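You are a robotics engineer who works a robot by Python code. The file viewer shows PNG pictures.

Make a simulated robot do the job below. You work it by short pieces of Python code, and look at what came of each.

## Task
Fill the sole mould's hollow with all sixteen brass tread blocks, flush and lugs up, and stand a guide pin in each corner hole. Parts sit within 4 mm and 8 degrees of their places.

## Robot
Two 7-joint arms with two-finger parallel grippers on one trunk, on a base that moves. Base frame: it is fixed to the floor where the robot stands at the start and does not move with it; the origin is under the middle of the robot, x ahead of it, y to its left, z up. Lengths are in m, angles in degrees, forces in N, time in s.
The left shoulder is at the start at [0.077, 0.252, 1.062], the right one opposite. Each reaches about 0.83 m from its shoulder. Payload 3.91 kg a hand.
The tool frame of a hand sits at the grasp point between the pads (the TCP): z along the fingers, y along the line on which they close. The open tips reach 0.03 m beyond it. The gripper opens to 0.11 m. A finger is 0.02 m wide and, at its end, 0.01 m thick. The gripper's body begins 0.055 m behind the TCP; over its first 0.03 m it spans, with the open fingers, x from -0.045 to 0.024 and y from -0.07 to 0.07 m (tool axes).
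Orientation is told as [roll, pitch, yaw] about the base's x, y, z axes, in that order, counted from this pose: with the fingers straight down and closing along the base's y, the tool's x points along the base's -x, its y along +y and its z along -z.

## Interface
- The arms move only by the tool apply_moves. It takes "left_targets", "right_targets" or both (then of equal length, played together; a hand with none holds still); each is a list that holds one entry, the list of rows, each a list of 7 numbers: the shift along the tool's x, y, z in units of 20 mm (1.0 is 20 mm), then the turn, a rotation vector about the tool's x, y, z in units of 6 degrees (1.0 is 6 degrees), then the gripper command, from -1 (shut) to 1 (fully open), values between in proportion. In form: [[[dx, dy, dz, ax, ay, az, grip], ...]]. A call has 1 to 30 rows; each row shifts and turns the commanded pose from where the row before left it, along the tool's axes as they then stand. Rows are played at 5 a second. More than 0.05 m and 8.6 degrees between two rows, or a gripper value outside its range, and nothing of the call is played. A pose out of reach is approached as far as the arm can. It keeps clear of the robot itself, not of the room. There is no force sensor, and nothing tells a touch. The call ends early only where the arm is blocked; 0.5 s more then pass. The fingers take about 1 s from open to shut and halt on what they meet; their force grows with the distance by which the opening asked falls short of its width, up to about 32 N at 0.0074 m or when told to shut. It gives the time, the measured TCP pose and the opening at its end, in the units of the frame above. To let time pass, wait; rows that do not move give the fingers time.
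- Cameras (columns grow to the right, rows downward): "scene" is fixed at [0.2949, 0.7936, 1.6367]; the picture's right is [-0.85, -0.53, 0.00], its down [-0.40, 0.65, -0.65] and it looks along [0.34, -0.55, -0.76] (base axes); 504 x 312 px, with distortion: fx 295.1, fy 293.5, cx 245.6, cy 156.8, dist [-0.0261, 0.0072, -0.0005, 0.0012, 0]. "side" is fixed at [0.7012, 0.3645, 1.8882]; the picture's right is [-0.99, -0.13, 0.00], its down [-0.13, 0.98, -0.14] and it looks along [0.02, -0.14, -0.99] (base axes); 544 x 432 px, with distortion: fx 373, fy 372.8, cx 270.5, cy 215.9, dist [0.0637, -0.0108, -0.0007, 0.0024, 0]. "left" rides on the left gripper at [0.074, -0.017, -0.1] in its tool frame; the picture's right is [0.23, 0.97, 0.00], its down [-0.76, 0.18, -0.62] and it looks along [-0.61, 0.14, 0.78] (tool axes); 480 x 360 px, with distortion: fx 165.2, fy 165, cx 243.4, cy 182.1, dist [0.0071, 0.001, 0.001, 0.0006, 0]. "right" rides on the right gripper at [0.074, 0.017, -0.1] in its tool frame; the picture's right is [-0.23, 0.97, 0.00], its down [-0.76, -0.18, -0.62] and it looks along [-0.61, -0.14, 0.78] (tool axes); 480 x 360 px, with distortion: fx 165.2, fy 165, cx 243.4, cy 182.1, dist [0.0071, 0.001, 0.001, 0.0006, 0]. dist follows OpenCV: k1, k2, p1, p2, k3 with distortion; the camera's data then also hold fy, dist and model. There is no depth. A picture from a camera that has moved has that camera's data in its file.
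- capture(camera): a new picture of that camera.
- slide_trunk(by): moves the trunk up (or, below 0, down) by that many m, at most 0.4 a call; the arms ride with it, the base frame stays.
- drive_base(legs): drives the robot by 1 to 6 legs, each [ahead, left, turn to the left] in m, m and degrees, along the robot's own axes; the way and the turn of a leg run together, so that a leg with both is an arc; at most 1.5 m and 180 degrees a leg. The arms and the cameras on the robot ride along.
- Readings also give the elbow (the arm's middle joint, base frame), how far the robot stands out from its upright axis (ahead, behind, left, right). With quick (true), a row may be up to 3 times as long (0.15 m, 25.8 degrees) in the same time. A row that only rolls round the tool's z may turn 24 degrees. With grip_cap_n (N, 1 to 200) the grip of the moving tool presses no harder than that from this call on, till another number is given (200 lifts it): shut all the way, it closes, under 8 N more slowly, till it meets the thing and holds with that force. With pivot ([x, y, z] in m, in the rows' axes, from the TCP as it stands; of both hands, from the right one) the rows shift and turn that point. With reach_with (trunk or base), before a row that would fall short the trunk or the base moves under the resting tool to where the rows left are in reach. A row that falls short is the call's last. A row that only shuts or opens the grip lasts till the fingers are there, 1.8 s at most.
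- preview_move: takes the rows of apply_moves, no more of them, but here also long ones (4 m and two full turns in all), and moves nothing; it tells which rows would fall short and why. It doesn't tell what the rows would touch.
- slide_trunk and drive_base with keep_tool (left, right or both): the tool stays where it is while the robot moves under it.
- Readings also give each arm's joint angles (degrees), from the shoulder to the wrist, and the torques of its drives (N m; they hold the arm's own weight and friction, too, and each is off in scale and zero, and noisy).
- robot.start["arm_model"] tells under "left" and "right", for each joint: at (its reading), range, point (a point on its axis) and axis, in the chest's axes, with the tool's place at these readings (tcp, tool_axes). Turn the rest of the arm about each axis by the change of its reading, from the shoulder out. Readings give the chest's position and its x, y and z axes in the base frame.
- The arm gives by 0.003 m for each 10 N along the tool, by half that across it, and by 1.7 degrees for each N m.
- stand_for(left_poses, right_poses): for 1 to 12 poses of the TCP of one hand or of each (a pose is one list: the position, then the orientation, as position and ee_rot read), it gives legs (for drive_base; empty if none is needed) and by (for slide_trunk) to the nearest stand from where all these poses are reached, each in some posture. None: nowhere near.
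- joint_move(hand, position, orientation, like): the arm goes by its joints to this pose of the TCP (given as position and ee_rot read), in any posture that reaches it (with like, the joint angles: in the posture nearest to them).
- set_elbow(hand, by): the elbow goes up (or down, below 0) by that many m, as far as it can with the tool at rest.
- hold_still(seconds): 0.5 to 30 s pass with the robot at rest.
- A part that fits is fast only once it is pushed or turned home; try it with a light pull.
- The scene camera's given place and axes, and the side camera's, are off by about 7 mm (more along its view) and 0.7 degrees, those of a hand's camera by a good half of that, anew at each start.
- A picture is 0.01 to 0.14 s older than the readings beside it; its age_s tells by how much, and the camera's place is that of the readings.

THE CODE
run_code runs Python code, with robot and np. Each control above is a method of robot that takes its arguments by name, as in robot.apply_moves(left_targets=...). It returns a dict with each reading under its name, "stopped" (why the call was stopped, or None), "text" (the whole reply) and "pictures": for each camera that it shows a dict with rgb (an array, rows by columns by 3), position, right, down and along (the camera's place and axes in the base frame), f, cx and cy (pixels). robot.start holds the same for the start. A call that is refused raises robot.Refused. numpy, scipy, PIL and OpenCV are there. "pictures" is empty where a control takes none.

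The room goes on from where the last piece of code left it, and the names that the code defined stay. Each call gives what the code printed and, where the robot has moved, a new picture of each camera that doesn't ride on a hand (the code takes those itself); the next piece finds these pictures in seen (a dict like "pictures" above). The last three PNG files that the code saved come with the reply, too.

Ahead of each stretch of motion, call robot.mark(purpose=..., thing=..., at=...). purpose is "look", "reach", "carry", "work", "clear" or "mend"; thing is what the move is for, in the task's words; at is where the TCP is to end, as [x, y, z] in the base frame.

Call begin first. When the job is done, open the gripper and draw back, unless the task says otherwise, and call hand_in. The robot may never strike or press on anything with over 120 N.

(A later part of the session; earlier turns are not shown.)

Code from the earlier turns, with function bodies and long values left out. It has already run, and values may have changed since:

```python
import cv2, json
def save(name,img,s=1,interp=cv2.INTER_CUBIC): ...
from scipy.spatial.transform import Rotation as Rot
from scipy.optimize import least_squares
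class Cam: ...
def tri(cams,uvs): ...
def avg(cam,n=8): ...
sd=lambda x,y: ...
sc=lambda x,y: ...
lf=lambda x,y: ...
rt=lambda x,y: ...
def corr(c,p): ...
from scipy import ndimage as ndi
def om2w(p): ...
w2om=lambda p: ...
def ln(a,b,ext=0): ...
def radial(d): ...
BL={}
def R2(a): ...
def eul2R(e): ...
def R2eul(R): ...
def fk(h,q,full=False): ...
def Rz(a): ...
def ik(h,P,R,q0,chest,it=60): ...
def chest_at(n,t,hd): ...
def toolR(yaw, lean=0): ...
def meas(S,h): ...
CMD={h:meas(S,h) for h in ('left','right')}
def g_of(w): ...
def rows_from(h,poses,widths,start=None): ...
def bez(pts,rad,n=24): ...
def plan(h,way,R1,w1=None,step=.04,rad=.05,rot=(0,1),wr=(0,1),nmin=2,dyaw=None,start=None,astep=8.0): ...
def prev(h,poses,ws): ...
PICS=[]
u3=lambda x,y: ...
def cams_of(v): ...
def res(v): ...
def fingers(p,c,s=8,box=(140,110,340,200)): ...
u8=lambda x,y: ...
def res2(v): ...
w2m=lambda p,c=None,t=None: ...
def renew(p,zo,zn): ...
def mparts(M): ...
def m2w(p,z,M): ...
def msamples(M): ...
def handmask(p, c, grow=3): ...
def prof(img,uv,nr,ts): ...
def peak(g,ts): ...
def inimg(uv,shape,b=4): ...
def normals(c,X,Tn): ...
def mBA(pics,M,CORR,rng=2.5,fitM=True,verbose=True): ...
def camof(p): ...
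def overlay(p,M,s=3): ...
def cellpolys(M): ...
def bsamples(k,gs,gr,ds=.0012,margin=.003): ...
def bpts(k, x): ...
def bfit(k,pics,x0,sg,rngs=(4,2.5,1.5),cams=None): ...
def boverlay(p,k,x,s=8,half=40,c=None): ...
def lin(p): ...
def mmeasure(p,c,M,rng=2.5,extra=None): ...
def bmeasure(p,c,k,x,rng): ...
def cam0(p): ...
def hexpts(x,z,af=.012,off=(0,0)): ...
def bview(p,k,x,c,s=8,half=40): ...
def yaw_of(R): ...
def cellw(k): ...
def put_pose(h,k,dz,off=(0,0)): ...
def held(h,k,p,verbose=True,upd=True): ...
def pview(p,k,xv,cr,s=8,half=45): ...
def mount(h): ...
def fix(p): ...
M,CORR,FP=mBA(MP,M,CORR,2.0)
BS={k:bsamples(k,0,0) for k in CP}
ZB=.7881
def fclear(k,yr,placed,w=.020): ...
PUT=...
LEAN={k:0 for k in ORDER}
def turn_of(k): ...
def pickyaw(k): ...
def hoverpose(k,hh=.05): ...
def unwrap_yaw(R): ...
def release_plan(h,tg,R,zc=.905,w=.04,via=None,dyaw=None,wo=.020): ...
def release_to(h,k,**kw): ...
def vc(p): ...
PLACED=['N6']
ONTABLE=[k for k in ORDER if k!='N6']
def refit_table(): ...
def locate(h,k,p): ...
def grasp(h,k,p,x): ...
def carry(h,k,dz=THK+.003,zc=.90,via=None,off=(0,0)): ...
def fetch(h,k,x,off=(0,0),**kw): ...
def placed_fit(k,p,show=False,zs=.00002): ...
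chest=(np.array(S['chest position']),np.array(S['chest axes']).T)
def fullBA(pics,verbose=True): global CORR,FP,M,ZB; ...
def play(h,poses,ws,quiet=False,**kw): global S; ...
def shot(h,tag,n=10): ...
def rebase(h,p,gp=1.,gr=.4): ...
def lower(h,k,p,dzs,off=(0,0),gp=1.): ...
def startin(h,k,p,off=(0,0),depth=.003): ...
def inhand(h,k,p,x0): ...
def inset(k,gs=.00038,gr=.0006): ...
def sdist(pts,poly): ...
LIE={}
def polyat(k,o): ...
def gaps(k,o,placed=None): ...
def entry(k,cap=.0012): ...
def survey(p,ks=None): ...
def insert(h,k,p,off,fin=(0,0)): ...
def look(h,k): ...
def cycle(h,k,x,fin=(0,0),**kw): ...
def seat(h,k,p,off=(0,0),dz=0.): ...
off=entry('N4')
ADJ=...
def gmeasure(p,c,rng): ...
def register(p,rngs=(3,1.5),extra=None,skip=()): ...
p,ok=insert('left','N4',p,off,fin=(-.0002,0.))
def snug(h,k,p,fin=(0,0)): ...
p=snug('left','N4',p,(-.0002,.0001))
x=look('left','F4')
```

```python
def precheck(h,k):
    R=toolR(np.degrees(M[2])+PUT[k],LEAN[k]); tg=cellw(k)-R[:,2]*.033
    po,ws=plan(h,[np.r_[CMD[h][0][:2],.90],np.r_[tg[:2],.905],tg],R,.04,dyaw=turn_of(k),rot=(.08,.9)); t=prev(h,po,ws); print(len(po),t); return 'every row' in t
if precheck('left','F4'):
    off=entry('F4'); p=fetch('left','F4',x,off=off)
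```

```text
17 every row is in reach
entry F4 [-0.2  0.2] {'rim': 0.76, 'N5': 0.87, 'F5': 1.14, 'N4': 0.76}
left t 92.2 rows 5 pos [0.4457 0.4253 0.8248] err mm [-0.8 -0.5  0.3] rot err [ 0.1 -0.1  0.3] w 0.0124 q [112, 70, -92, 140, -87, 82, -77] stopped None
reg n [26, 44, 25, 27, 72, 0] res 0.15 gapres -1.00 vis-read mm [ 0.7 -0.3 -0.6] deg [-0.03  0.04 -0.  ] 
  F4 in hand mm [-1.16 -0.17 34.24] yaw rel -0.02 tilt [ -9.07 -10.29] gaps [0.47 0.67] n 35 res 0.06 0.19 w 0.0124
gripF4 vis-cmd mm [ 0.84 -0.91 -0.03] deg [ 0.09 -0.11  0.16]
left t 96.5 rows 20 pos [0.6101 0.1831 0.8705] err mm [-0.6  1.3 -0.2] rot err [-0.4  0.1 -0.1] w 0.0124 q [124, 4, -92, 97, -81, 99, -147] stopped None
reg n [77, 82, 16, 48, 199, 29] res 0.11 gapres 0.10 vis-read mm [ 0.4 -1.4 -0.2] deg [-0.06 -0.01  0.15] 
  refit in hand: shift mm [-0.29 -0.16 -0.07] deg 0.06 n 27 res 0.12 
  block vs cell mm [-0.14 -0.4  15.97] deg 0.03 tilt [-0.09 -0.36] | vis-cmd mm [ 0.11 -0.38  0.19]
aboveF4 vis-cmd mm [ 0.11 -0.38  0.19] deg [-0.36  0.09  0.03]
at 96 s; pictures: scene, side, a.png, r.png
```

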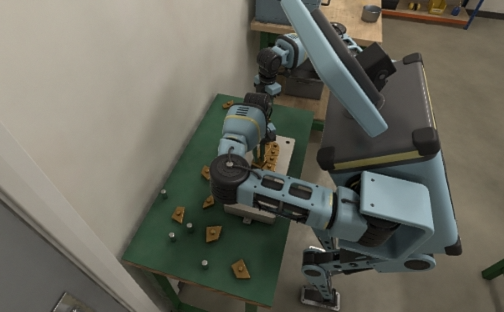

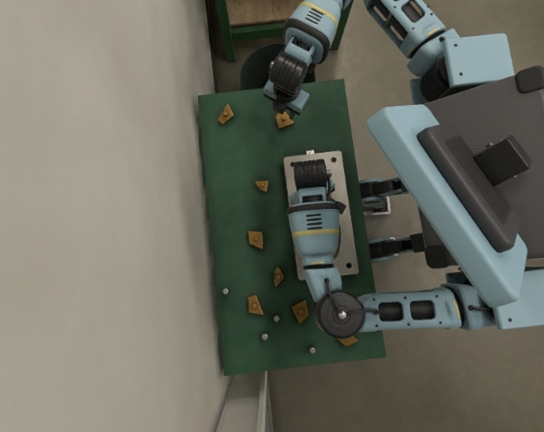

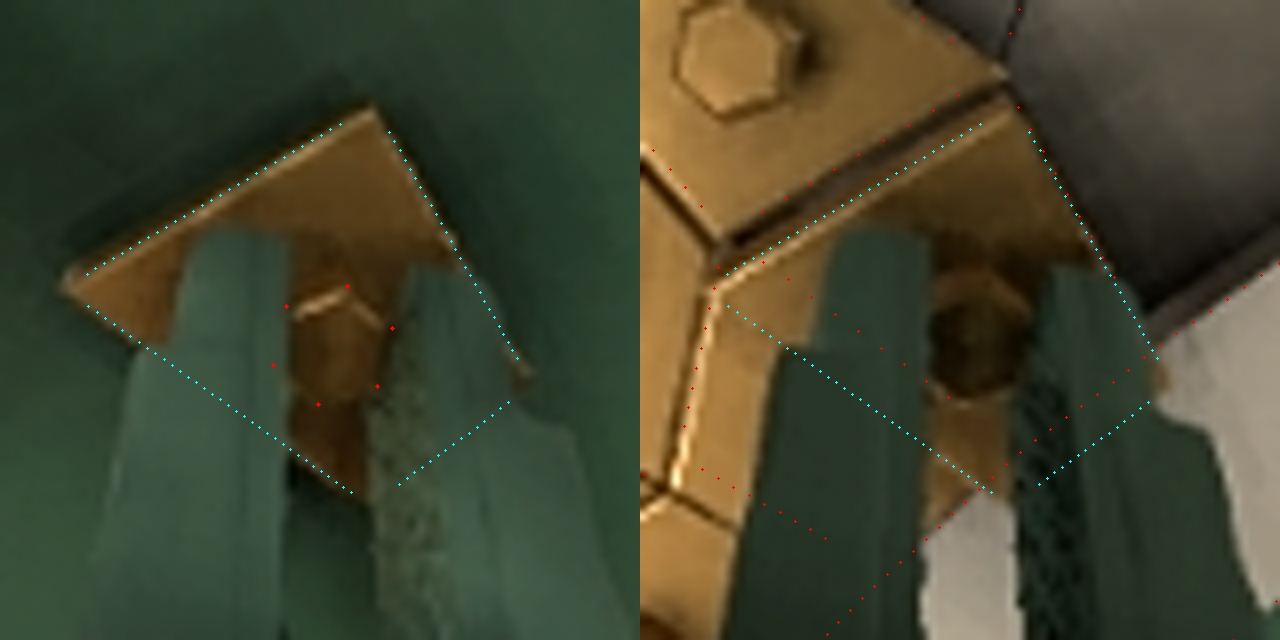

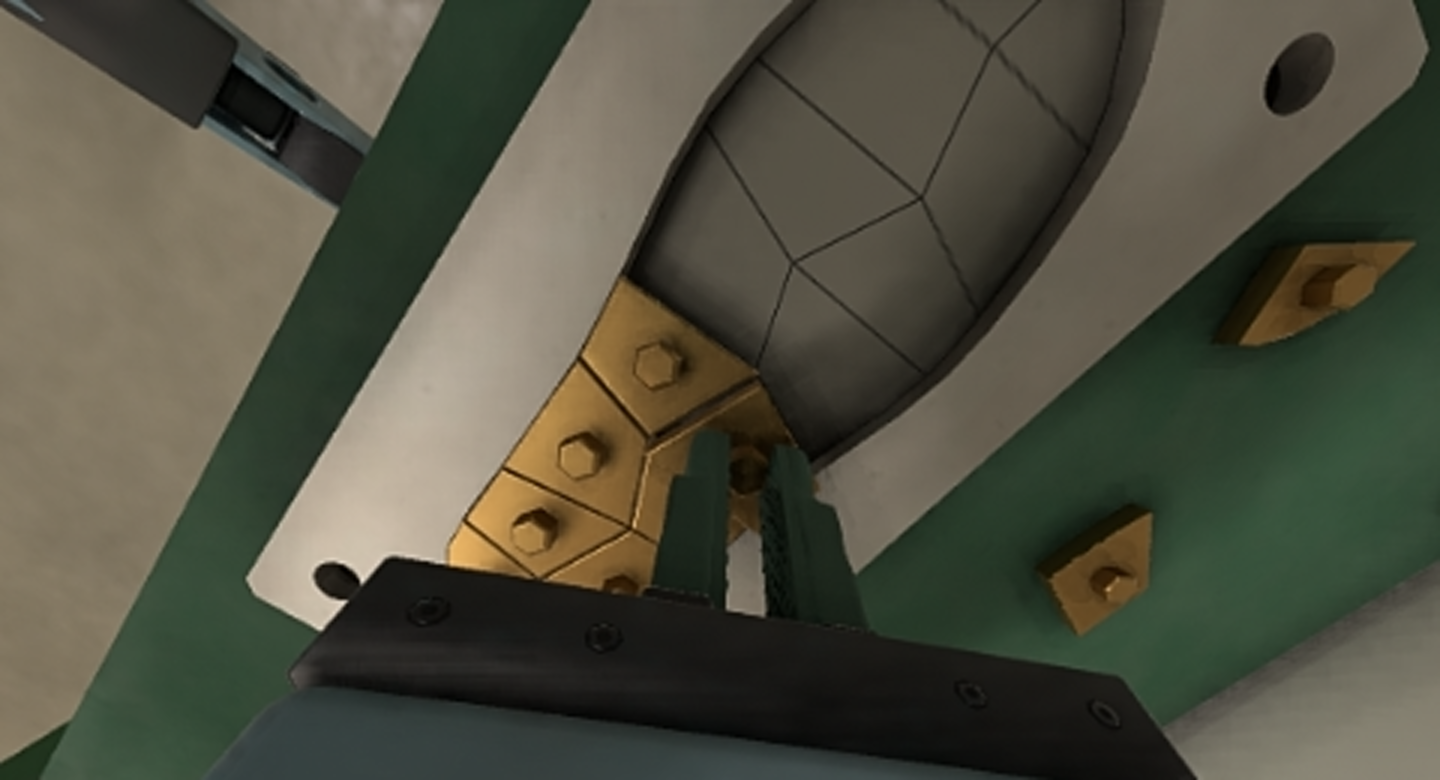

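```python
p,ok=insert('left','F4',p,(-.0002,.0004)); print(ok,{a:round(float(b)*1000,2) for a,b in gaps('F4',LIE.get('F4',(0,0,0))).items()})
```

```text
left t 97.5 rows 4 pos [0.6093 0.1812 0.8647] err mm [-1.4 -0.8  0. ] rot err [0.2 0.3 0. ] w 0.0124 q [124, 3, -93, 97, -81, 99, -147] stopped None
reg n [76, 82, 19, 47, 194, 13] res 0.10 gapres 0.04 vis-read mm [ 1.1  0.4 -0.9] deg [-0.05 -0.02  0.04] 
  refit in hand: shift mm [-0.07  0.06 -0.02] deg 0.12 n 30 res 0.11 
  block vs cell mm [-0.67  0.36  9.43] deg 0.02 tilt [-0.34  0.12] | vis-cmd mm [-0.27 -0.1  -0.41]
left t 98.5 rows 4 pos [0.6103 0.1822 0.856 ] err mm [-0.6  0.6  1.1] rot err [0.2 0.3 0. ] w 0.0124 q [123, 3, -94, 96, -82, 98, -147] stopped None
reg n [72, 75, 15, 45, 176, 17] res 0.10 gapres 0.12 vis-read mm [ 0.9 -1.3 -0.4] deg [-0.05 -0.02  0.06] 
  refit in hand: shift mm [-0.06  0.1  -0.02] deg 0.15 n 31 res 0.08 
  block vs cell mm [ 0.19 -0.51  0.61] deg 0.02 tilt [-0.31  0.08] | vis-cmd mm [ 0.37 -0.55  0.57]
True {'rim': 0.46, 'N5': 0.65, 'F5': 0.33, 'N4': 1.19}
at 99 s; pictures: scene, side, c.png, b.png
```

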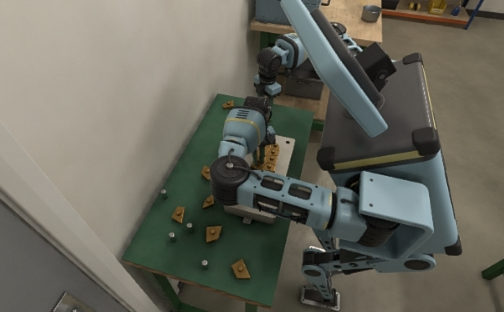

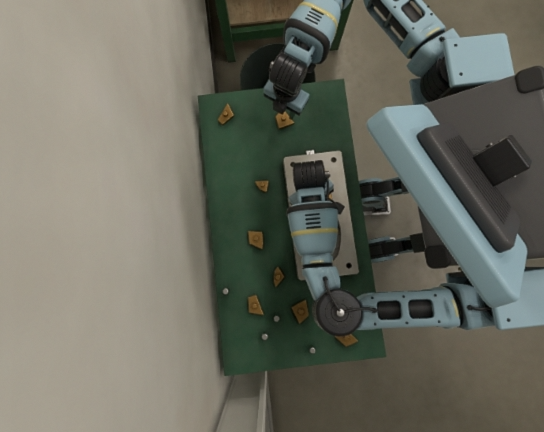

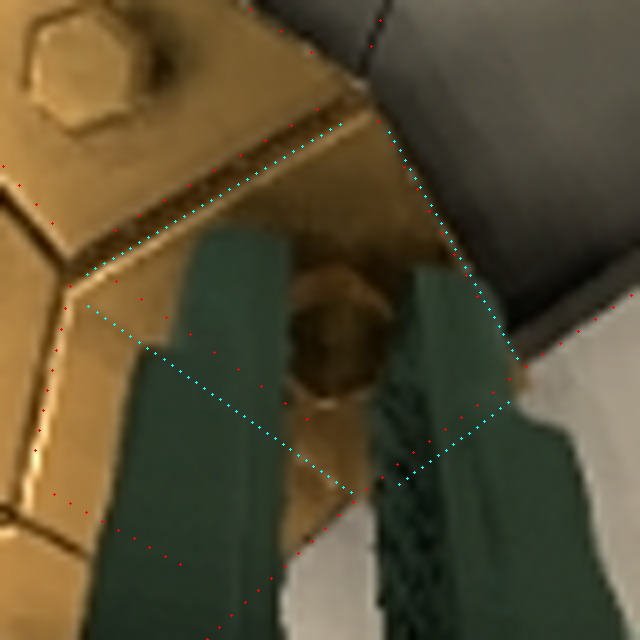

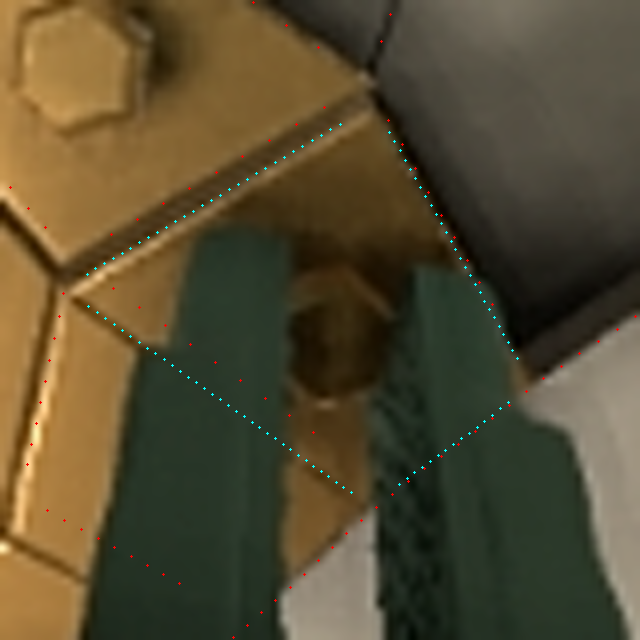

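```python
def look(h,k):
    p=shot(h,'hover'+k); x,im=locate(h,k,p); save('h.png',im)
    e=bfit(k,[p],x,[.001,.001,.02,.00002,.0003,.0003],rngs=(2,),cams=[camof(p)])[1][0]
    assert len(e)>.75*len(BS[k][0]) and np.percentile(np.abs(e),90)<.45 and np.abs(x[:2]-BL[k]['x'][:2]).max()<.002, 'shape check'
    return x
PLACED.append('F4'); release_to('left','N3'); x=look('left','N3')
if precheck('left','N3'): p,ok=cycle('left','N3',x,fin=(-.0002,0)); print(ok)
```

```text
left t 103.4 rows 19 pos [0.5976 0.481  0.8725] err mm [-1.2  0.7  1.5] rot err [ 0.  -0.  -0.1] w 0.0405 q [126, 56, -93, 116, -89, 88, -80] stopped None
reg n [0, 0, 0, 8, 427, 0] res 0.14 gapres -1.00 vis-read mm [-0.   0.3  0.1] deg [0.02 0.   0.03] 
  hoverN3 vis-cmd mm [-0.58  0.46  1.17] deg [ 0.02 -0.08 -0.05] 
  N3 at [0.5993 0.4806] moved mm [0.4 0.3] ang 116.2 gaps [0.4  0.55] n 117 / 124 res 0.09 0.28
18 every row is in reach
entry N3 [0.2 1. ] {'rim': 1.1, 'N4': 1.17, 'F4': 2.25}
left t 105.0 rows 5 pos [0.6006 0.4805 0.8233] err mm [ 1.3 -0.1  0.3] rot err [ 0.  0. -0.] w 0.0124 q [120, 56, -95, 115, -94, 84, -80] stopped None
reg n [0, 0, 0, 5, 206, 0] res 0.15 gapres -1.00 vis-read mm [-0.4 -0.  -0.4] deg [-0.02  0.03  0.03] 
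  N3 in hand mm [ 0.14 -0.4  31.93] yaw rel -0.07 tilt [-0.01 -0.01] gaps [0.35 0.54] n 52 res 0.14 0.31 w 0.0124
gripN3 vis-cmd mm [ 0.64 -0.18 -0.09] deg [-0.01  0.01 -0.02]
left t 109.5 rows 21 pos [0.5516 0.2115 0.8683] err mm [-1.3 -0.4 -0.8] rot err [ 0.2 -0.1 -0.4] w 0.0124 q [125, 17, -92, 122, -89, 88, -135] stopped None
reg n [72, 97, 12, 45, 149, 0] res 0.11 gapres -1.00 vis-read mm [ 0.  -0.4 -0.4] deg [-0.08  0.    0.02] 
  refit in hand: shift mm [0.24 0.24 0.  ] deg -0.27 n 32 res 0.16 
  block vs cell mm [-0.75  0.6  14.67] deg -0.38 tilt [0.07 0.14] | vis-cmd mm [-0.99 -0.48 -1.12]
aboveN3 vis-cmd mm [-0.99 -0.48 -1.12] deg [ 0.14 -0.07 -0.38]
left t 110.6 rows 4 pos [0.5536 0.2128 0.8618] err mm [ 0.7  0.9 -1.3] rot err [ 0.3 -0.2 -0.4] w 0.0124 q [124, 17, -93, 122, -90, 88, -136] stopped None
reg n [72, 97, 14, 39, 147, 0] res 0.11 gapres -1.00 vis-read mm [ 0.2 -0.4  0. ] deg [-0.1  -0.    0.03] 
  refit in hand: shift mm [0.13 0.18 0.  ] deg -0.29 n 29 res 0.13 
  block vs cell mm [0.82 1.55 9.94] deg -0.33 tilt [0.11 0.19] | vis-cmd mm [0.56 0.44 0.14]
left t 111.7 rows 4 pos [0.5528 0.2098 0.8538] err mm [ 0.3 -1.1  0.5] rot err [ 0.1 -0.   0.1] w 0.0124 q [124, 17, -94, 122, -91, 87, -135] stopped None
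reg n [72, 94, 14, 32, 119, 0] res 0.11 gapres -1.00 vis-read mm [-0.2  0.6 -0.4] deg [0.01 0.01 0.05] 
  refit in hand: shift mm [-0.28  0.22  0.  ] deg -0.07 n 33 res 0.11 
  block vs cell mm [-0.08  0.12  0.25] deg 0.2 tilt [0.04 0.18] | vis-cmd mm [0.09 0.03 0.25]
gaps {'rim': 0.47, 'N4': 0.52, 'F4': 1.77}
True
at 112 s; pictures: scene, side, r.png, c.png, b.png
```

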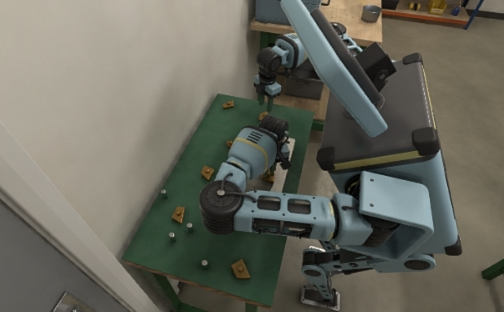

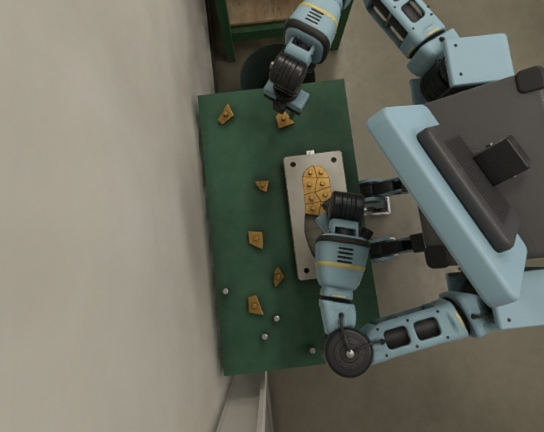

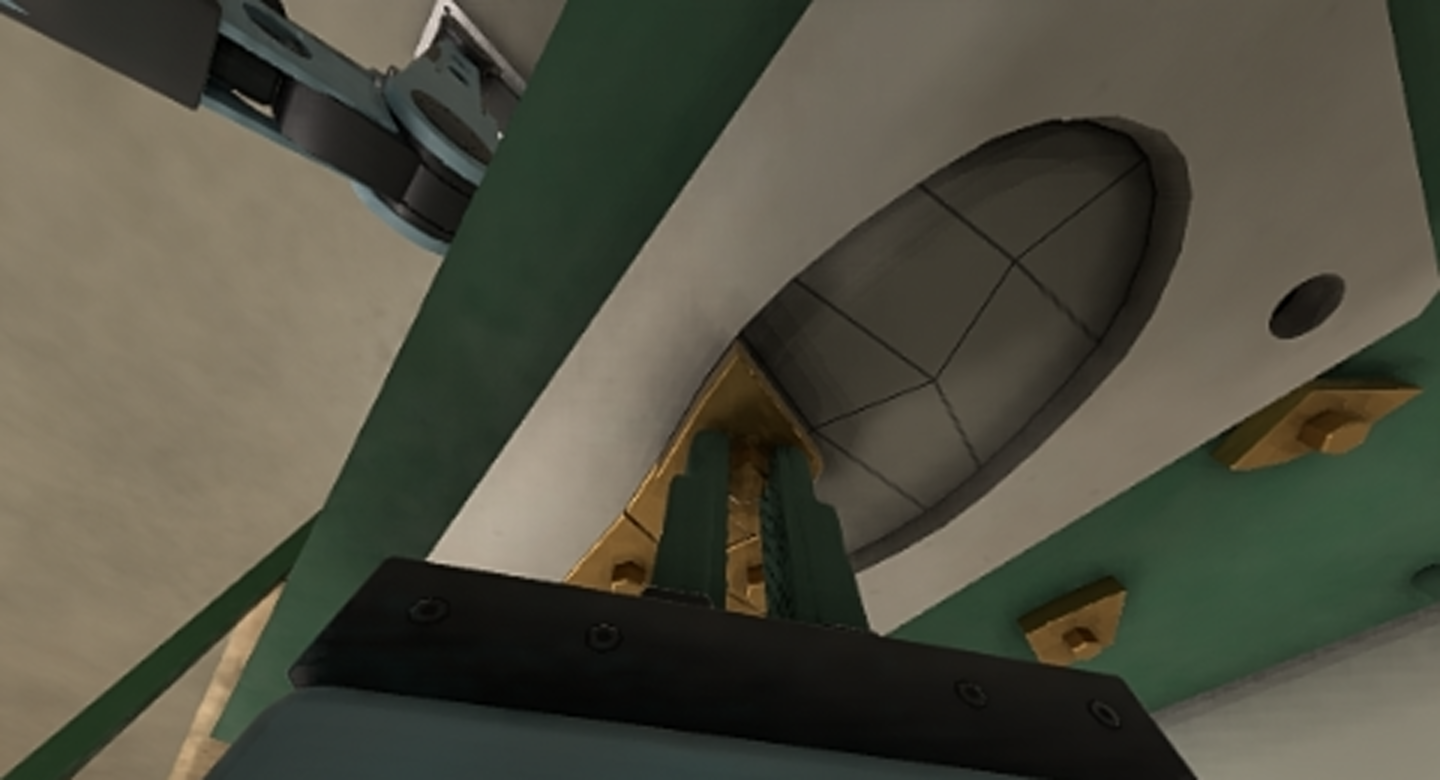

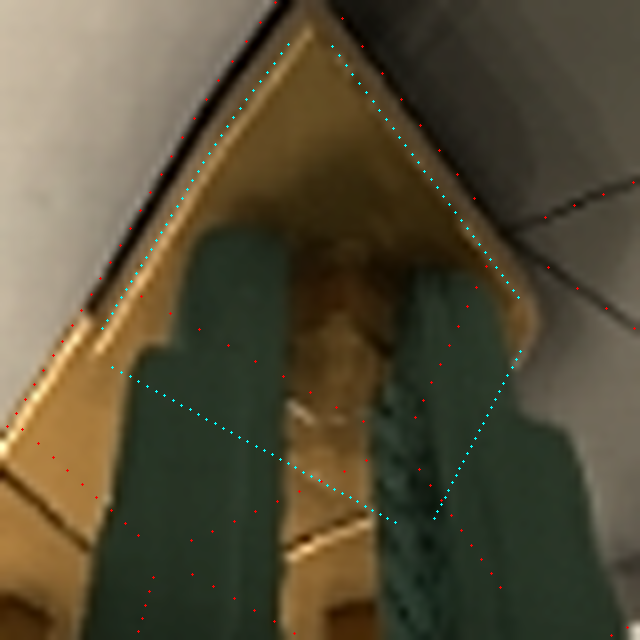

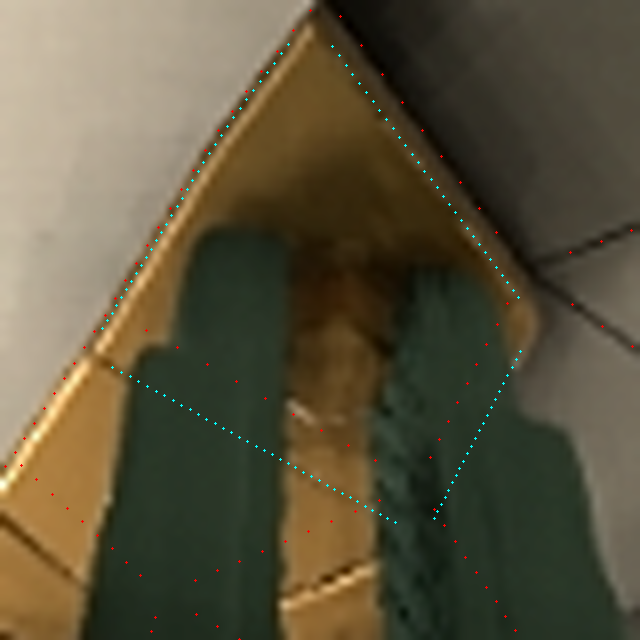

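```python
PLACED.append('N3')
def prerelease(h,k):
    tg,R=hoverpose(k); a,b,c_,d=release_plan(h,tg,R); ex=[(tg+R[:,2]*z,R) for z in (.025,.047)]; t=prev(h,a+c_+ex,b+d+[.03]*2); print(len(a+c_),t); assert 'every row' in t
prerelease('left','F2'); release_to('left','F2'); x=look('left','F2')
x=look('right','F3')
if precheck('right','F3'): p,ok=cycle('right','F3',x); print(ok)
```

```text
15 every row is in reach
left t 115.7 rows 14 pos [0.7297 0.4844 0.8712] err mm [-3.1 -0.3  0.2] rot err [-0.2  0.1  0. ] w 0.0406 q [124, 38, -92, 83, -88, 89, -157] stopped None
reg n [0, 0, 0, 0, 317, 0] res 0.18 gapres -1.00 vis-read mm [-0.4  0.4 -0.2] deg [0.05 0.05 0.04] 
  hoverF2 vis-cmd mm [-1.89  0.31 -0.71] deg [-0.14  0.13  0.03] 
  F2 at [0.7331 0.4843] moved mm [ 0.3 -0.3] ang -67.4 gaps [0.38 0.7 ] n 101 / 116 res 0.1 0.21
reg n [0, 0, 16, 16, 201, 0] res 0.12 gapres -1.00 vis-read mm [-0.2 -0.4 -0.8] deg [-0.09 -0.01  0.03] 
  hoverF3 vis-cmd mm [-1.12 -0.61  0.81] deg [-0.   -0.2   0.05] 
  F3 at [ 0.7284 -0.081 ] moved mm [0.2 0. ] ang 128.1 gaps [0.45 0.86] n 125 / 130 res 0.09 0.21
20 every row is in reach
entry F3 [-0.6  1. ] {'rim': 0.97, 'N4': 1.66, 'F4': 2.24, 'N3': 0.82}
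right t 117.3 rows 5 pos [ 0.7287 -0.0812  0.8234] err mm [ 0.3 -0.2  0.4] rot err [ 0.1 -0.   0.1] w 0.013 q [121, 65, -96, 119, 85, -83, 1] stopped None
reg n [0, 0, 0, 4, 46, 0] res 0.20 gapres -1.00 vis-read mm [ 0.2 -0.3 -0.4] deg [-0.06 -0.05  0.01] 
  F3 in hand mm [-0.33  0.07 31.7 ] yaw rel 0.02 tilt [0.13 0.02] gaps [0.42 0.82] n 70 res 0.1 0.24 w 0.013
gripF3 vis-cmd mm [ 0.55 -0.33 -0.32] deg [ 0.02 -0.13  0.12]
right t 122.2 rows 23 pos [0.6024 0.2267 0.868 ] err mm [ 1.2 -0.2 -0.8] rot err [0.1 0.2 0. ] w 0.013 q [126, 11, -95, 108, 93, -85, 156] stopped None
reg n [38, 46, 0, 40, 138, 0] res 0.10 gapres -1.00 vis-read mm [-0.1  0.7  0.4] deg [0.05 0.04 0.05] 
  refit in hand: shift mm [-0.61  0.44 -0.  ] deg 0.29 n 37 res 0.22 
  block vs cell mm [ 0.22  2.08 15.44] deg 0.03 tilt [-0.16  0.06] | vis-cmd mm [ 0.91  1.05 -0.36]
aboveF3 vis-cmd mm [ 0.91  1.05 -0.36] deg [0.06 0.16 0.03]
right t 123.3 rows 4 pos [0.6017 0.2272 0.8634] err mm [0.5 0.3 0.6] rot err [0.1 0.2 0. ] w 0.013 q [126, 11, -96, 108, 92, -84, 157] stopped None
reg n [37, 45, 0, 39, 112, 0] res 0.12 gapres -1.00 vis-read mm [ 0.1  0.3 -0. ] deg [ 0.07 -0.02  0.03] 
  refit in hand: shift mm [-0.54  0.45 -0.  ] deg 0.31 n 40 res 0.24 
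  block vs cell mm [-0.35  1.76 10.14] deg 0.04 tilt [-0.19  0.07] | vis-cmd mm [0.36 0.72 0.34]
right t 124.3 rows 4 pos [0.603  0.2258 0.8538] err mm [ 1.2 -0.1  0.8] rot err [-0.   0.1  0. ] w 0.013 q [125, 12, -96, 108, 91, -84, 157] stopped None
reg n [35, 44, 0, 38, 109, 0] res 0.13 gapres -1.00 vis-read mm [-0.4 -0.6 -0.6] deg [ 0.01  0.04 -0.02] 
  refit in hand: shift mm [-0.21  0.25 -0.  ] deg 0.32 n 47 res 0.23 
  block vs cell mm [-0.04 -0.58 -0.06] deg 0.04 tilt [-0.19  0.01] | vis-cmd mm [ 0.07 -0.58 -0.06]
gaps {'rim': 0.66, 'N4': 0.69, 'F4': 0.68, 'N3': 0.27}
True
at 124 s; pictures: scene, side, r.png, c.png, b.png
```

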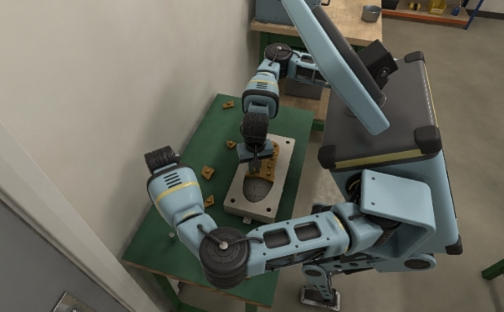

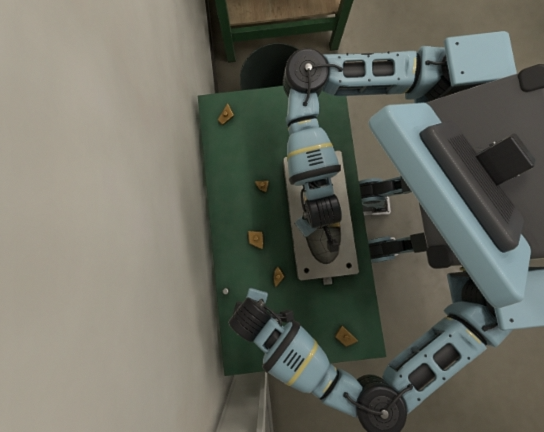

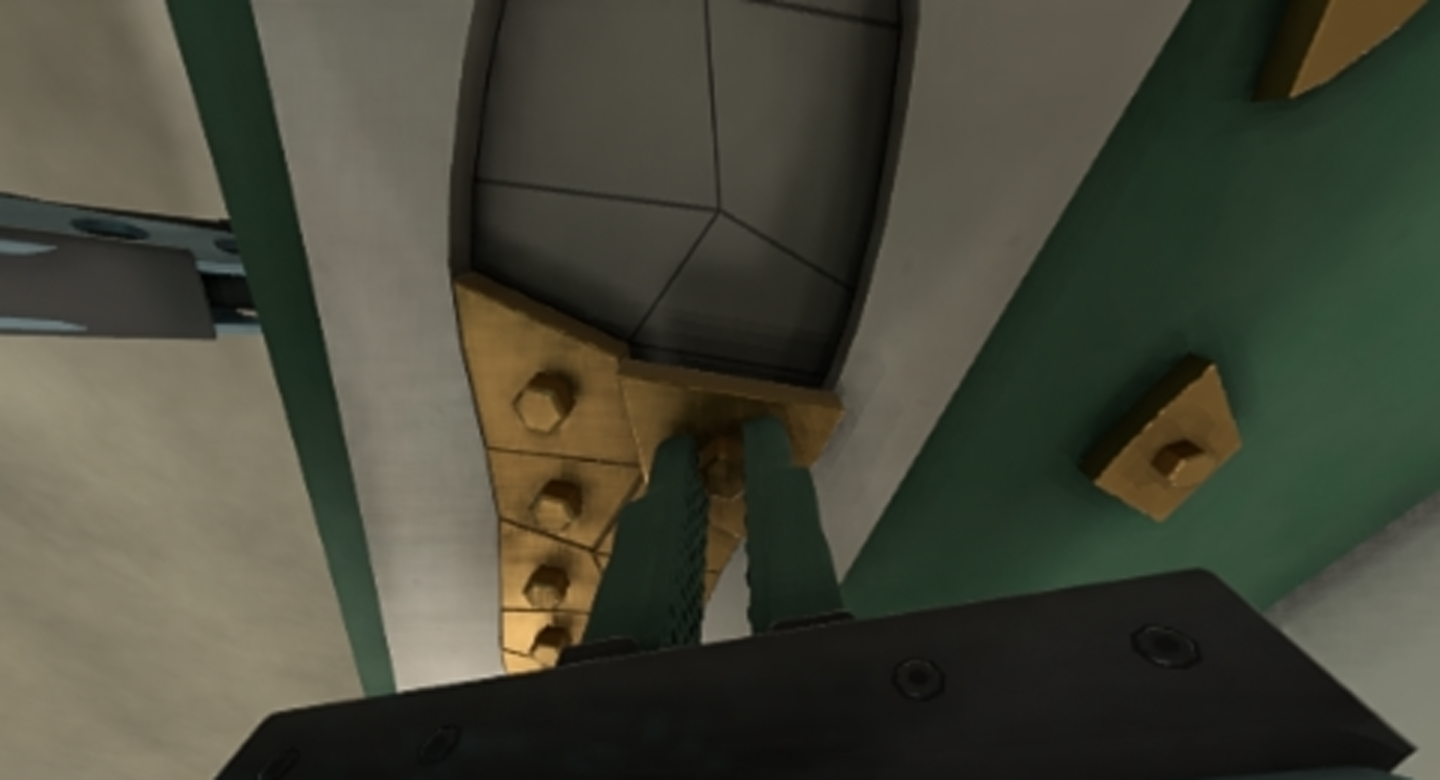

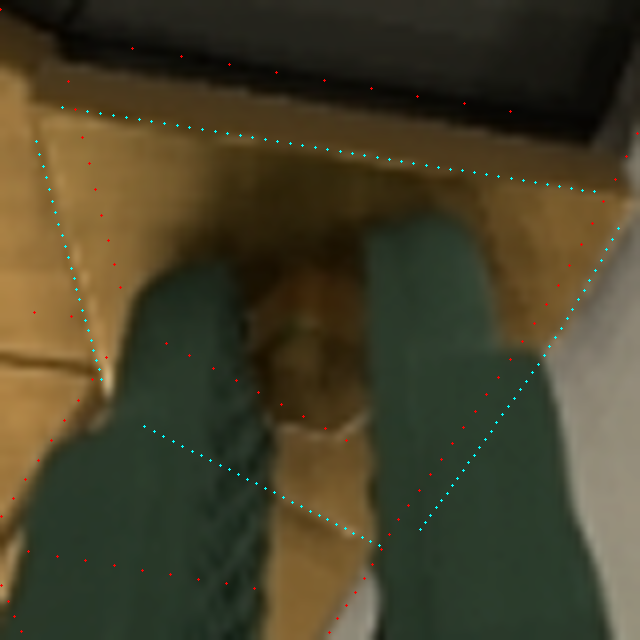

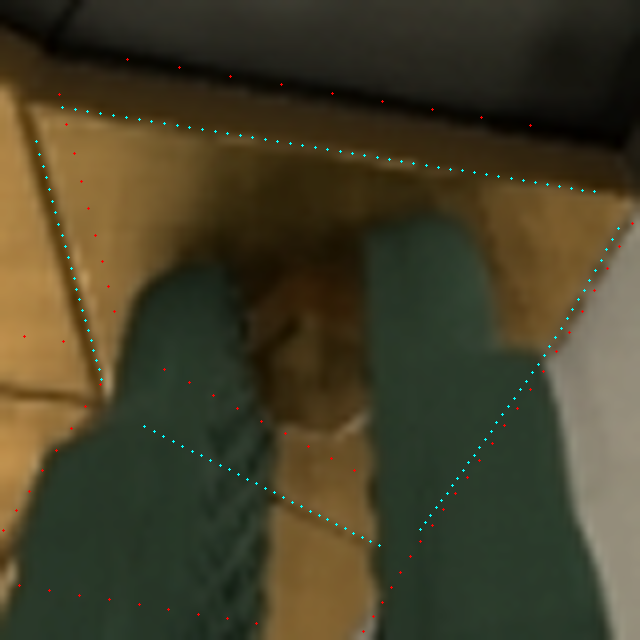

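```python
PLACED.append('F3'); prerelease('right','N2'); release_to('right','N2'); x=look('right','N2')
x=look('left','F2')
if precheck('left','F2'): p,ok=cycle('left','F2',x,fin=(.0002,0)); print(ok)
```

```text
17 every row is in reach
right t 128.8 rows 16 pos [ 0.9051 -0.0711  0.8726] err mm [-0.2 -1.4  1.6] rot err [ 0.1 -0.3 -0.1] w 0.0402 q [127, 45, -97, 73, 94, -87, 105] stopped None
reg n [0, 0, 0, 0, 115, 0] res 0.12 gapres -1.00 vis-read mm [-0.1 -0.2  0.1] deg [-0.02  0.   -0.  ] 
  hoverN2 vis-cmd mm [-0.26 -1.67  1.88] deg [ 0.01 -0.27 -0.06] 
  N2 at [ 0.9053 -0.0695] moved mm [0.  0.2] ang -121.9 gaps [0.59 0.63] n 115 / 115 res 0.09 0.2
reg n [0, 0, 0, 0, 317, 0] res 0.19 gapres -1.00 vis-read mm [-0.3  0.4 -0.2] deg [0.04 0.04 0.04] 
  hoverF2 vis-cmd mm [-2.01  0.32 -0.5 ] deg [-0.15  0.12  0.04] 
  F2 at [0.7331 0.4843] moved mm [ 0.3 -0.3] ang -67.3 gaps [0.37 0.7 ] n 101 / 116 res 0.1 0.22
15 every row is in reach
entry F2 [-0.8  0.4] {'rim': 1.18, 'N3': 1.23, 'F3': 1.94}
left t 130.3 rows 5 pos [0.7335 0.4842 0.8238] err mm [ 0.4 -0.1  0.8] rot err [-0.1  0.   0. ] w 0.0125 q [119, 37, -93, 81, -92, 85, -158] stopped None
reg n [0, 0, 0, 0, 204, 0] res 0.26 gapres -1.00 vis-read mm [ 0.1 -0.   0.1] deg [0.01 0.01 0.04] 
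  F2 in hand mm [ 0.91 -0.03 33.01] yaw rel -0.01 tilt [-0.04 -0.08] gaps [0.37 0.7 ] n 44 res 0.08 0.22 w 0.0125
gripF2 vis-cmd mm [ 0.64 -0.33  0.99] deg [-0.08  0.04  0.08]
left t 134.2 rows 18 pos [0.5921 0.2599 0.8705] err mm [1.3 0.5 0.3] rot err [ 0.3 -0.   0.1] w 0.0124 q [126, 24, -94, 118, -89, 86, -27] stopped None
reg n [15, 41, 13, 41, 114, 45] res 0.11 gapres 0.22 vis-read mm [ 0.4 -0.3 -0.7] deg [-0.04 -0.03  0.  ] 
  refit in hand: shift mm [ 0.23 -0.08 -0.  ] deg -0.04 n 21 res 0.13 
  block vs cell mm [ 0.31  1.25 14.98] deg 0.05 tilt [0.06 0.27] | vis-cmd mm [ 1.08  0.69 -0.82]
aboveF2 vis-cmd mm [ 1.08  0.69 -0.82] deg [ 0.27 -0.06  0.05]
left t 135.5 rows 4 pos [0.5905 0.2587 0.8637] err mm [-0.3 -0.7 -0.5] rot err [ 0.4 -0.1 -0. ] w 0.0124 q [125, 24, -94, 118, -90, 86, -26] stopped None
reg n [15, 40, 16, 40, 110, 45] res 0.11 gapres 0.21 vis-read mm [ 0.  -0.1 -0.3] deg [-0.01  0.02  0.01] 
  refit in hand: shift mm [ 0.25  0.02 -0.  ] deg -0.03 n 25 res 0.13 
  block vs cell mm [-1.32  0.24  9.28] deg 0.01 tilt [0.09 0.33] | vis-cmd mm [-0.57 -0.35 -0.51]
left t 136.5 rows 4 pos [0.591  0.2595 0.855 ] err mm [-0.8  0.5  0.6] rot err [-0.   0.2 -0. ] w 0.0124 q [124, 24, -95, 118, -91, 85, -27] stopped None
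reg n [15, 41, 15, 38, 93, 45] res 0.11 gapres 0.27 vis-read mm [-0.   0.5 -0.4] deg [ 0.02 -0.03 -0.01] 
  refit in hand: shift mm [0.1  0.14 0.  ] deg 0.12 n 35 res 0.11 
  block vs cell mm [-0.08  0.65 -0.02] deg 0.01 tilt [-0.12 -0.05] | vis-cmd mm [-0.21  0.68 -0.02]
gaps {'rim': 0.42, 'N3': 1.65, 'F3': 1.9}
True
at 137 s; pictures: scene, side, r.png, c.png, b.png
```

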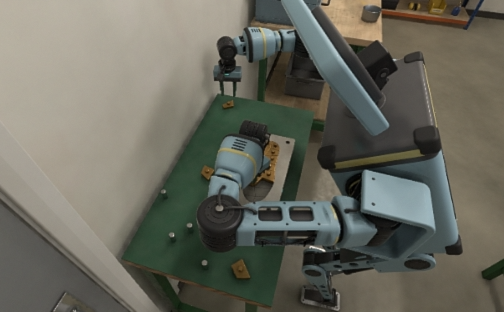

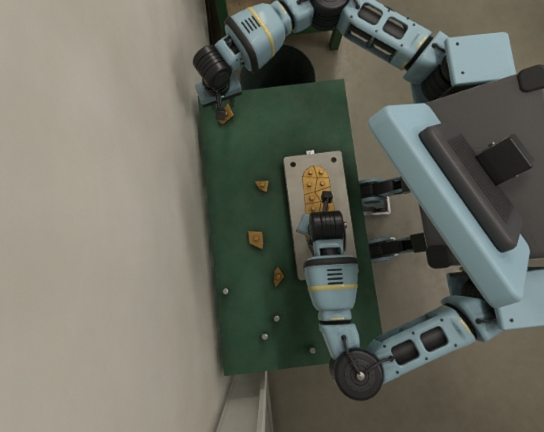

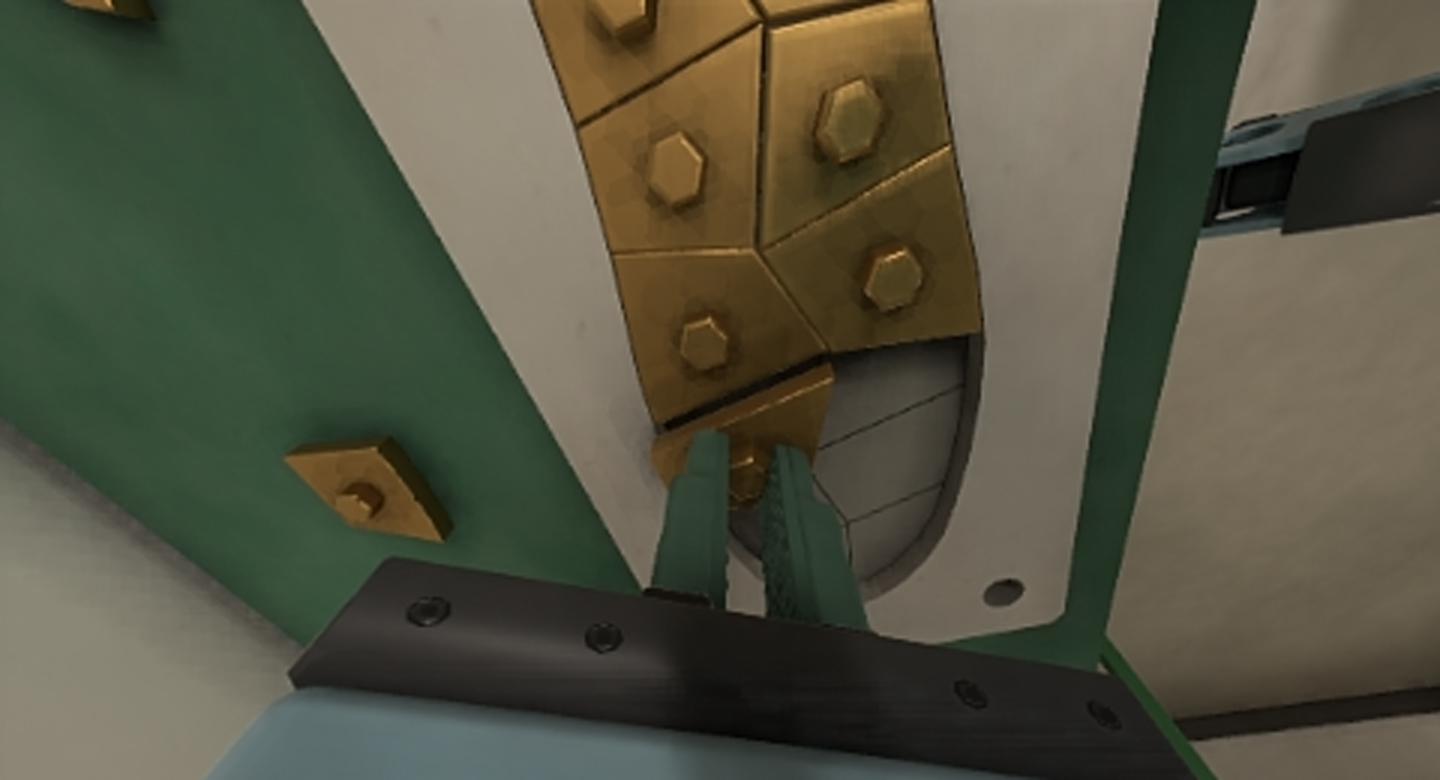

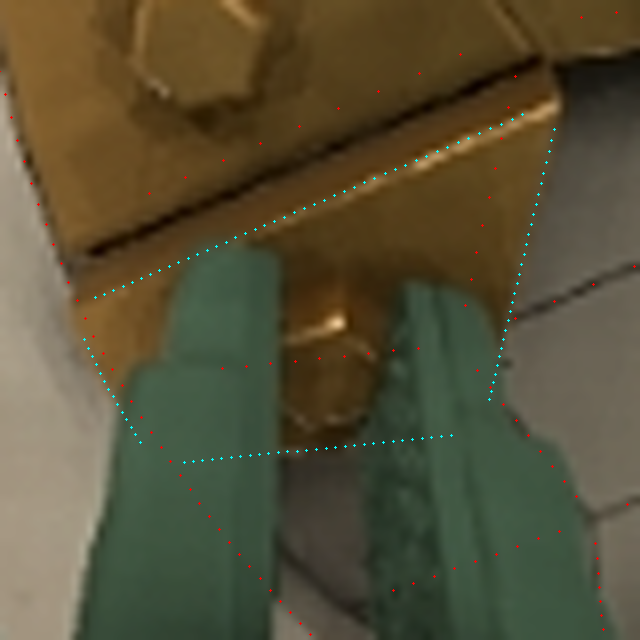

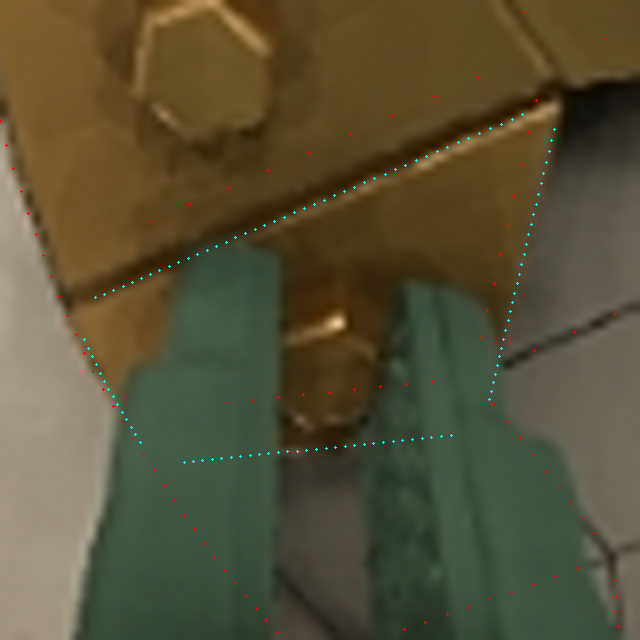

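```python
p=snug('left','F2',p,(.0002,-.0003))
PLACED.append('F2'); prerelease('left','N1'); release_to('left','N1'); x=look('left','N1')
x=look('right','N2')
if precheck('right','N2'): p,ok=cycle('right','N2',x,fin=(0,-.0002)); print(ok)
```

```text
left t 137.0 rows 2 pos [0.5923 0.2599 0.855 ] err mm [0.5 1.2 0.6] rot err [-0.   0.1 -0. ] w 0.0124 q [124, 24, -95, 118, -91, 85, -27] stopped None
reg n [17, 43, 15, 39, 89, 45] res 0.12 gapres 0.28 vis-read mm [-0.2 -0.2 -0.5] deg [-0.    0.    0.05] 
  refit in hand: shift mm [0.09 0.13 0.  ] deg 0.14 n 35 res 0.09 
  block vs cell mm [ 0.54 -0.11  0.36] deg 0.02 tilt [-0.07 -0.1 ] | vis-cmd mm [0.38 0.24 0.36]
gaps {'rim': 0.1, 'N3': 1.5, 'F3': 0.96}
14 every row is in reach
left t 140.6 rows 13 pos [0.4653 0.5317 0.8701] err mm [ 0.  -1.1 -0.9] rot err [-0.1 -0.   0. ] w 0.0393 q [122, 83, -90, 137, -90, 90, -127] stopped None
reg n [11, 34, 15, 31, 107, 0] res 0.12 gapres -1.00 vis-read mm [0.3 0.1 0.1] deg [-0.05 -0.02  0.07] 
  hoverN1 vis-cmd mm [-0.25 -1.01 -0.73] deg [-0.09 -0.05  0.04] 
  N1 at [0.4653 0.5329] moved mm [0.  0.1] ang -45.8 gaps [0.43 0.65] n 107 / 122 res 0.07 0.2
reg n [0, 0, 0, 0, 115, 0] res 0.11 gapres -1.00 vis-read mm [-0.  -0.2  0.1] deg [-0.02  0.    0.  ] 
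  hoverN2 vis-cmd mm [-0.33 -1.66  1.87] deg [ 0.01 -0.28 -0.07] 
  N2 at [ 0.9053 -0.0695] moved mm [0.  0.1] ang -121.9 gaps [0.58 0.61] n 115 / 115 res 0.09 0.21
23 every row is in reach
entry N2 [0.4 0.8] {'rim': 1.11, 'N3': 1.34, 'F3': 1.96, 'F2': 1.03}
right t 142.3 rows 5 pos [ 0.9058 -0.0687  0.8229] err mm [ 0.5  0.8 -0.1] rot err [ 0.  -0.1  0.1] w 0.0122 q [121, 44, -96, 72, 91, -82, 105] stopped None
reg n [0, 0, 0, 0, 0, 0] res -1.00 gapres -1.00 vis-read mm [0. 0. 0.] deg [0. 0. 0.] 
  N2 in hand mm [-0.31 -0.15 32.23] yaw rel 0.13 tilt [0.13 0.03] gaps [0.62 0.6 ] n 40 res 0.08 0.25 w 0.0122
gripN2 vis-cmd mm [0.6  0.53 0.21] deg [ 0.03 -0.13  0.13]
right t 147.8 rows 26 pos [0.5472 0.2482 0.8693] err mm [ 0.5  1.3 -0.1] rot err [ 0.1 -0.2 -0.4] w 0.0121 q [126, 5, -93, 111, 92, -86, 47] stopped None
reg n [1, 27, 16, 39, 120, 52] res 0.13 gapres 0.18 vis-read mm [-0.5  0.1 -0.7] deg [-0.05  0.05  0.05] 
  refit in hand: shift mm [ 0.4  1.1 -0. ] deg -0.11 n 13 res 0.1 
  block vs cell mm [ 0.09  1.87 14.53] deg -0.28 tilt [0.12 0.02] | vis-cmd mm [-0.38  1.06 -1.27]
aboveN2 vis-cmd mm [-0.38  1.06 -1.27] deg [ 0.02 -0.12 -0.28]
right t 148.9 rows 4 pos [0.5469 0.2467 0.8623] err mm [ 0.2 -0.2 -1.1] rot err [ 0.1 -0.2 -0.4] w 0.0121 q [125, 5, -94, 111, 91, -86, 47] stopped None
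reg n [0, 26, 16, 37, 110, 53] res 0.16 gapres 0.21 vis-read mm [-0.1  0.3  0.2] deg [-0.01  0.01  0.03] 
  refit in hand: shift mm [ 0.35  1.02 -0.  ] deg -0.01 n 19 res 0.08 
  block vs cell mm [0.61 0.98 9.27] deg -0.27 tilt [0.17 0.07] | vis-cmd mm [ 0.11  0.14 -0.54]
right t 150.2 rows 4 pos [0.5468 0.2471 0.8536] err mm [0.5 1.2 0. ] rot err [-0.2  0.   0.1] w 0.0121 q [124, 5, -95, 111, 90, -85, 46] stopped None
reg n [0, 27, 8, 37, 51, 51] res 0.15 gapres 0.21 vis-read mm [-0.7 -0.6  0. ] deg [-0.01  0.05  0.04] 
  refit in hand: shift mm [-0.12  0.37  0.  ] deg 0.1 n 12 res 0.06 
  block vs cell mm [-0.22  0.19  0.22] deg 0.16 tilt [-0.14 -0.22] | vis-cmd mm [-0.14  0.51  0.23]
gaps {'rim': 0.4, 'N3': 0.83, 'F3': 1.73, 'F2': 1.53}
True
at 150 s; pictures: scene, side, r.png, c.png, b.png
```

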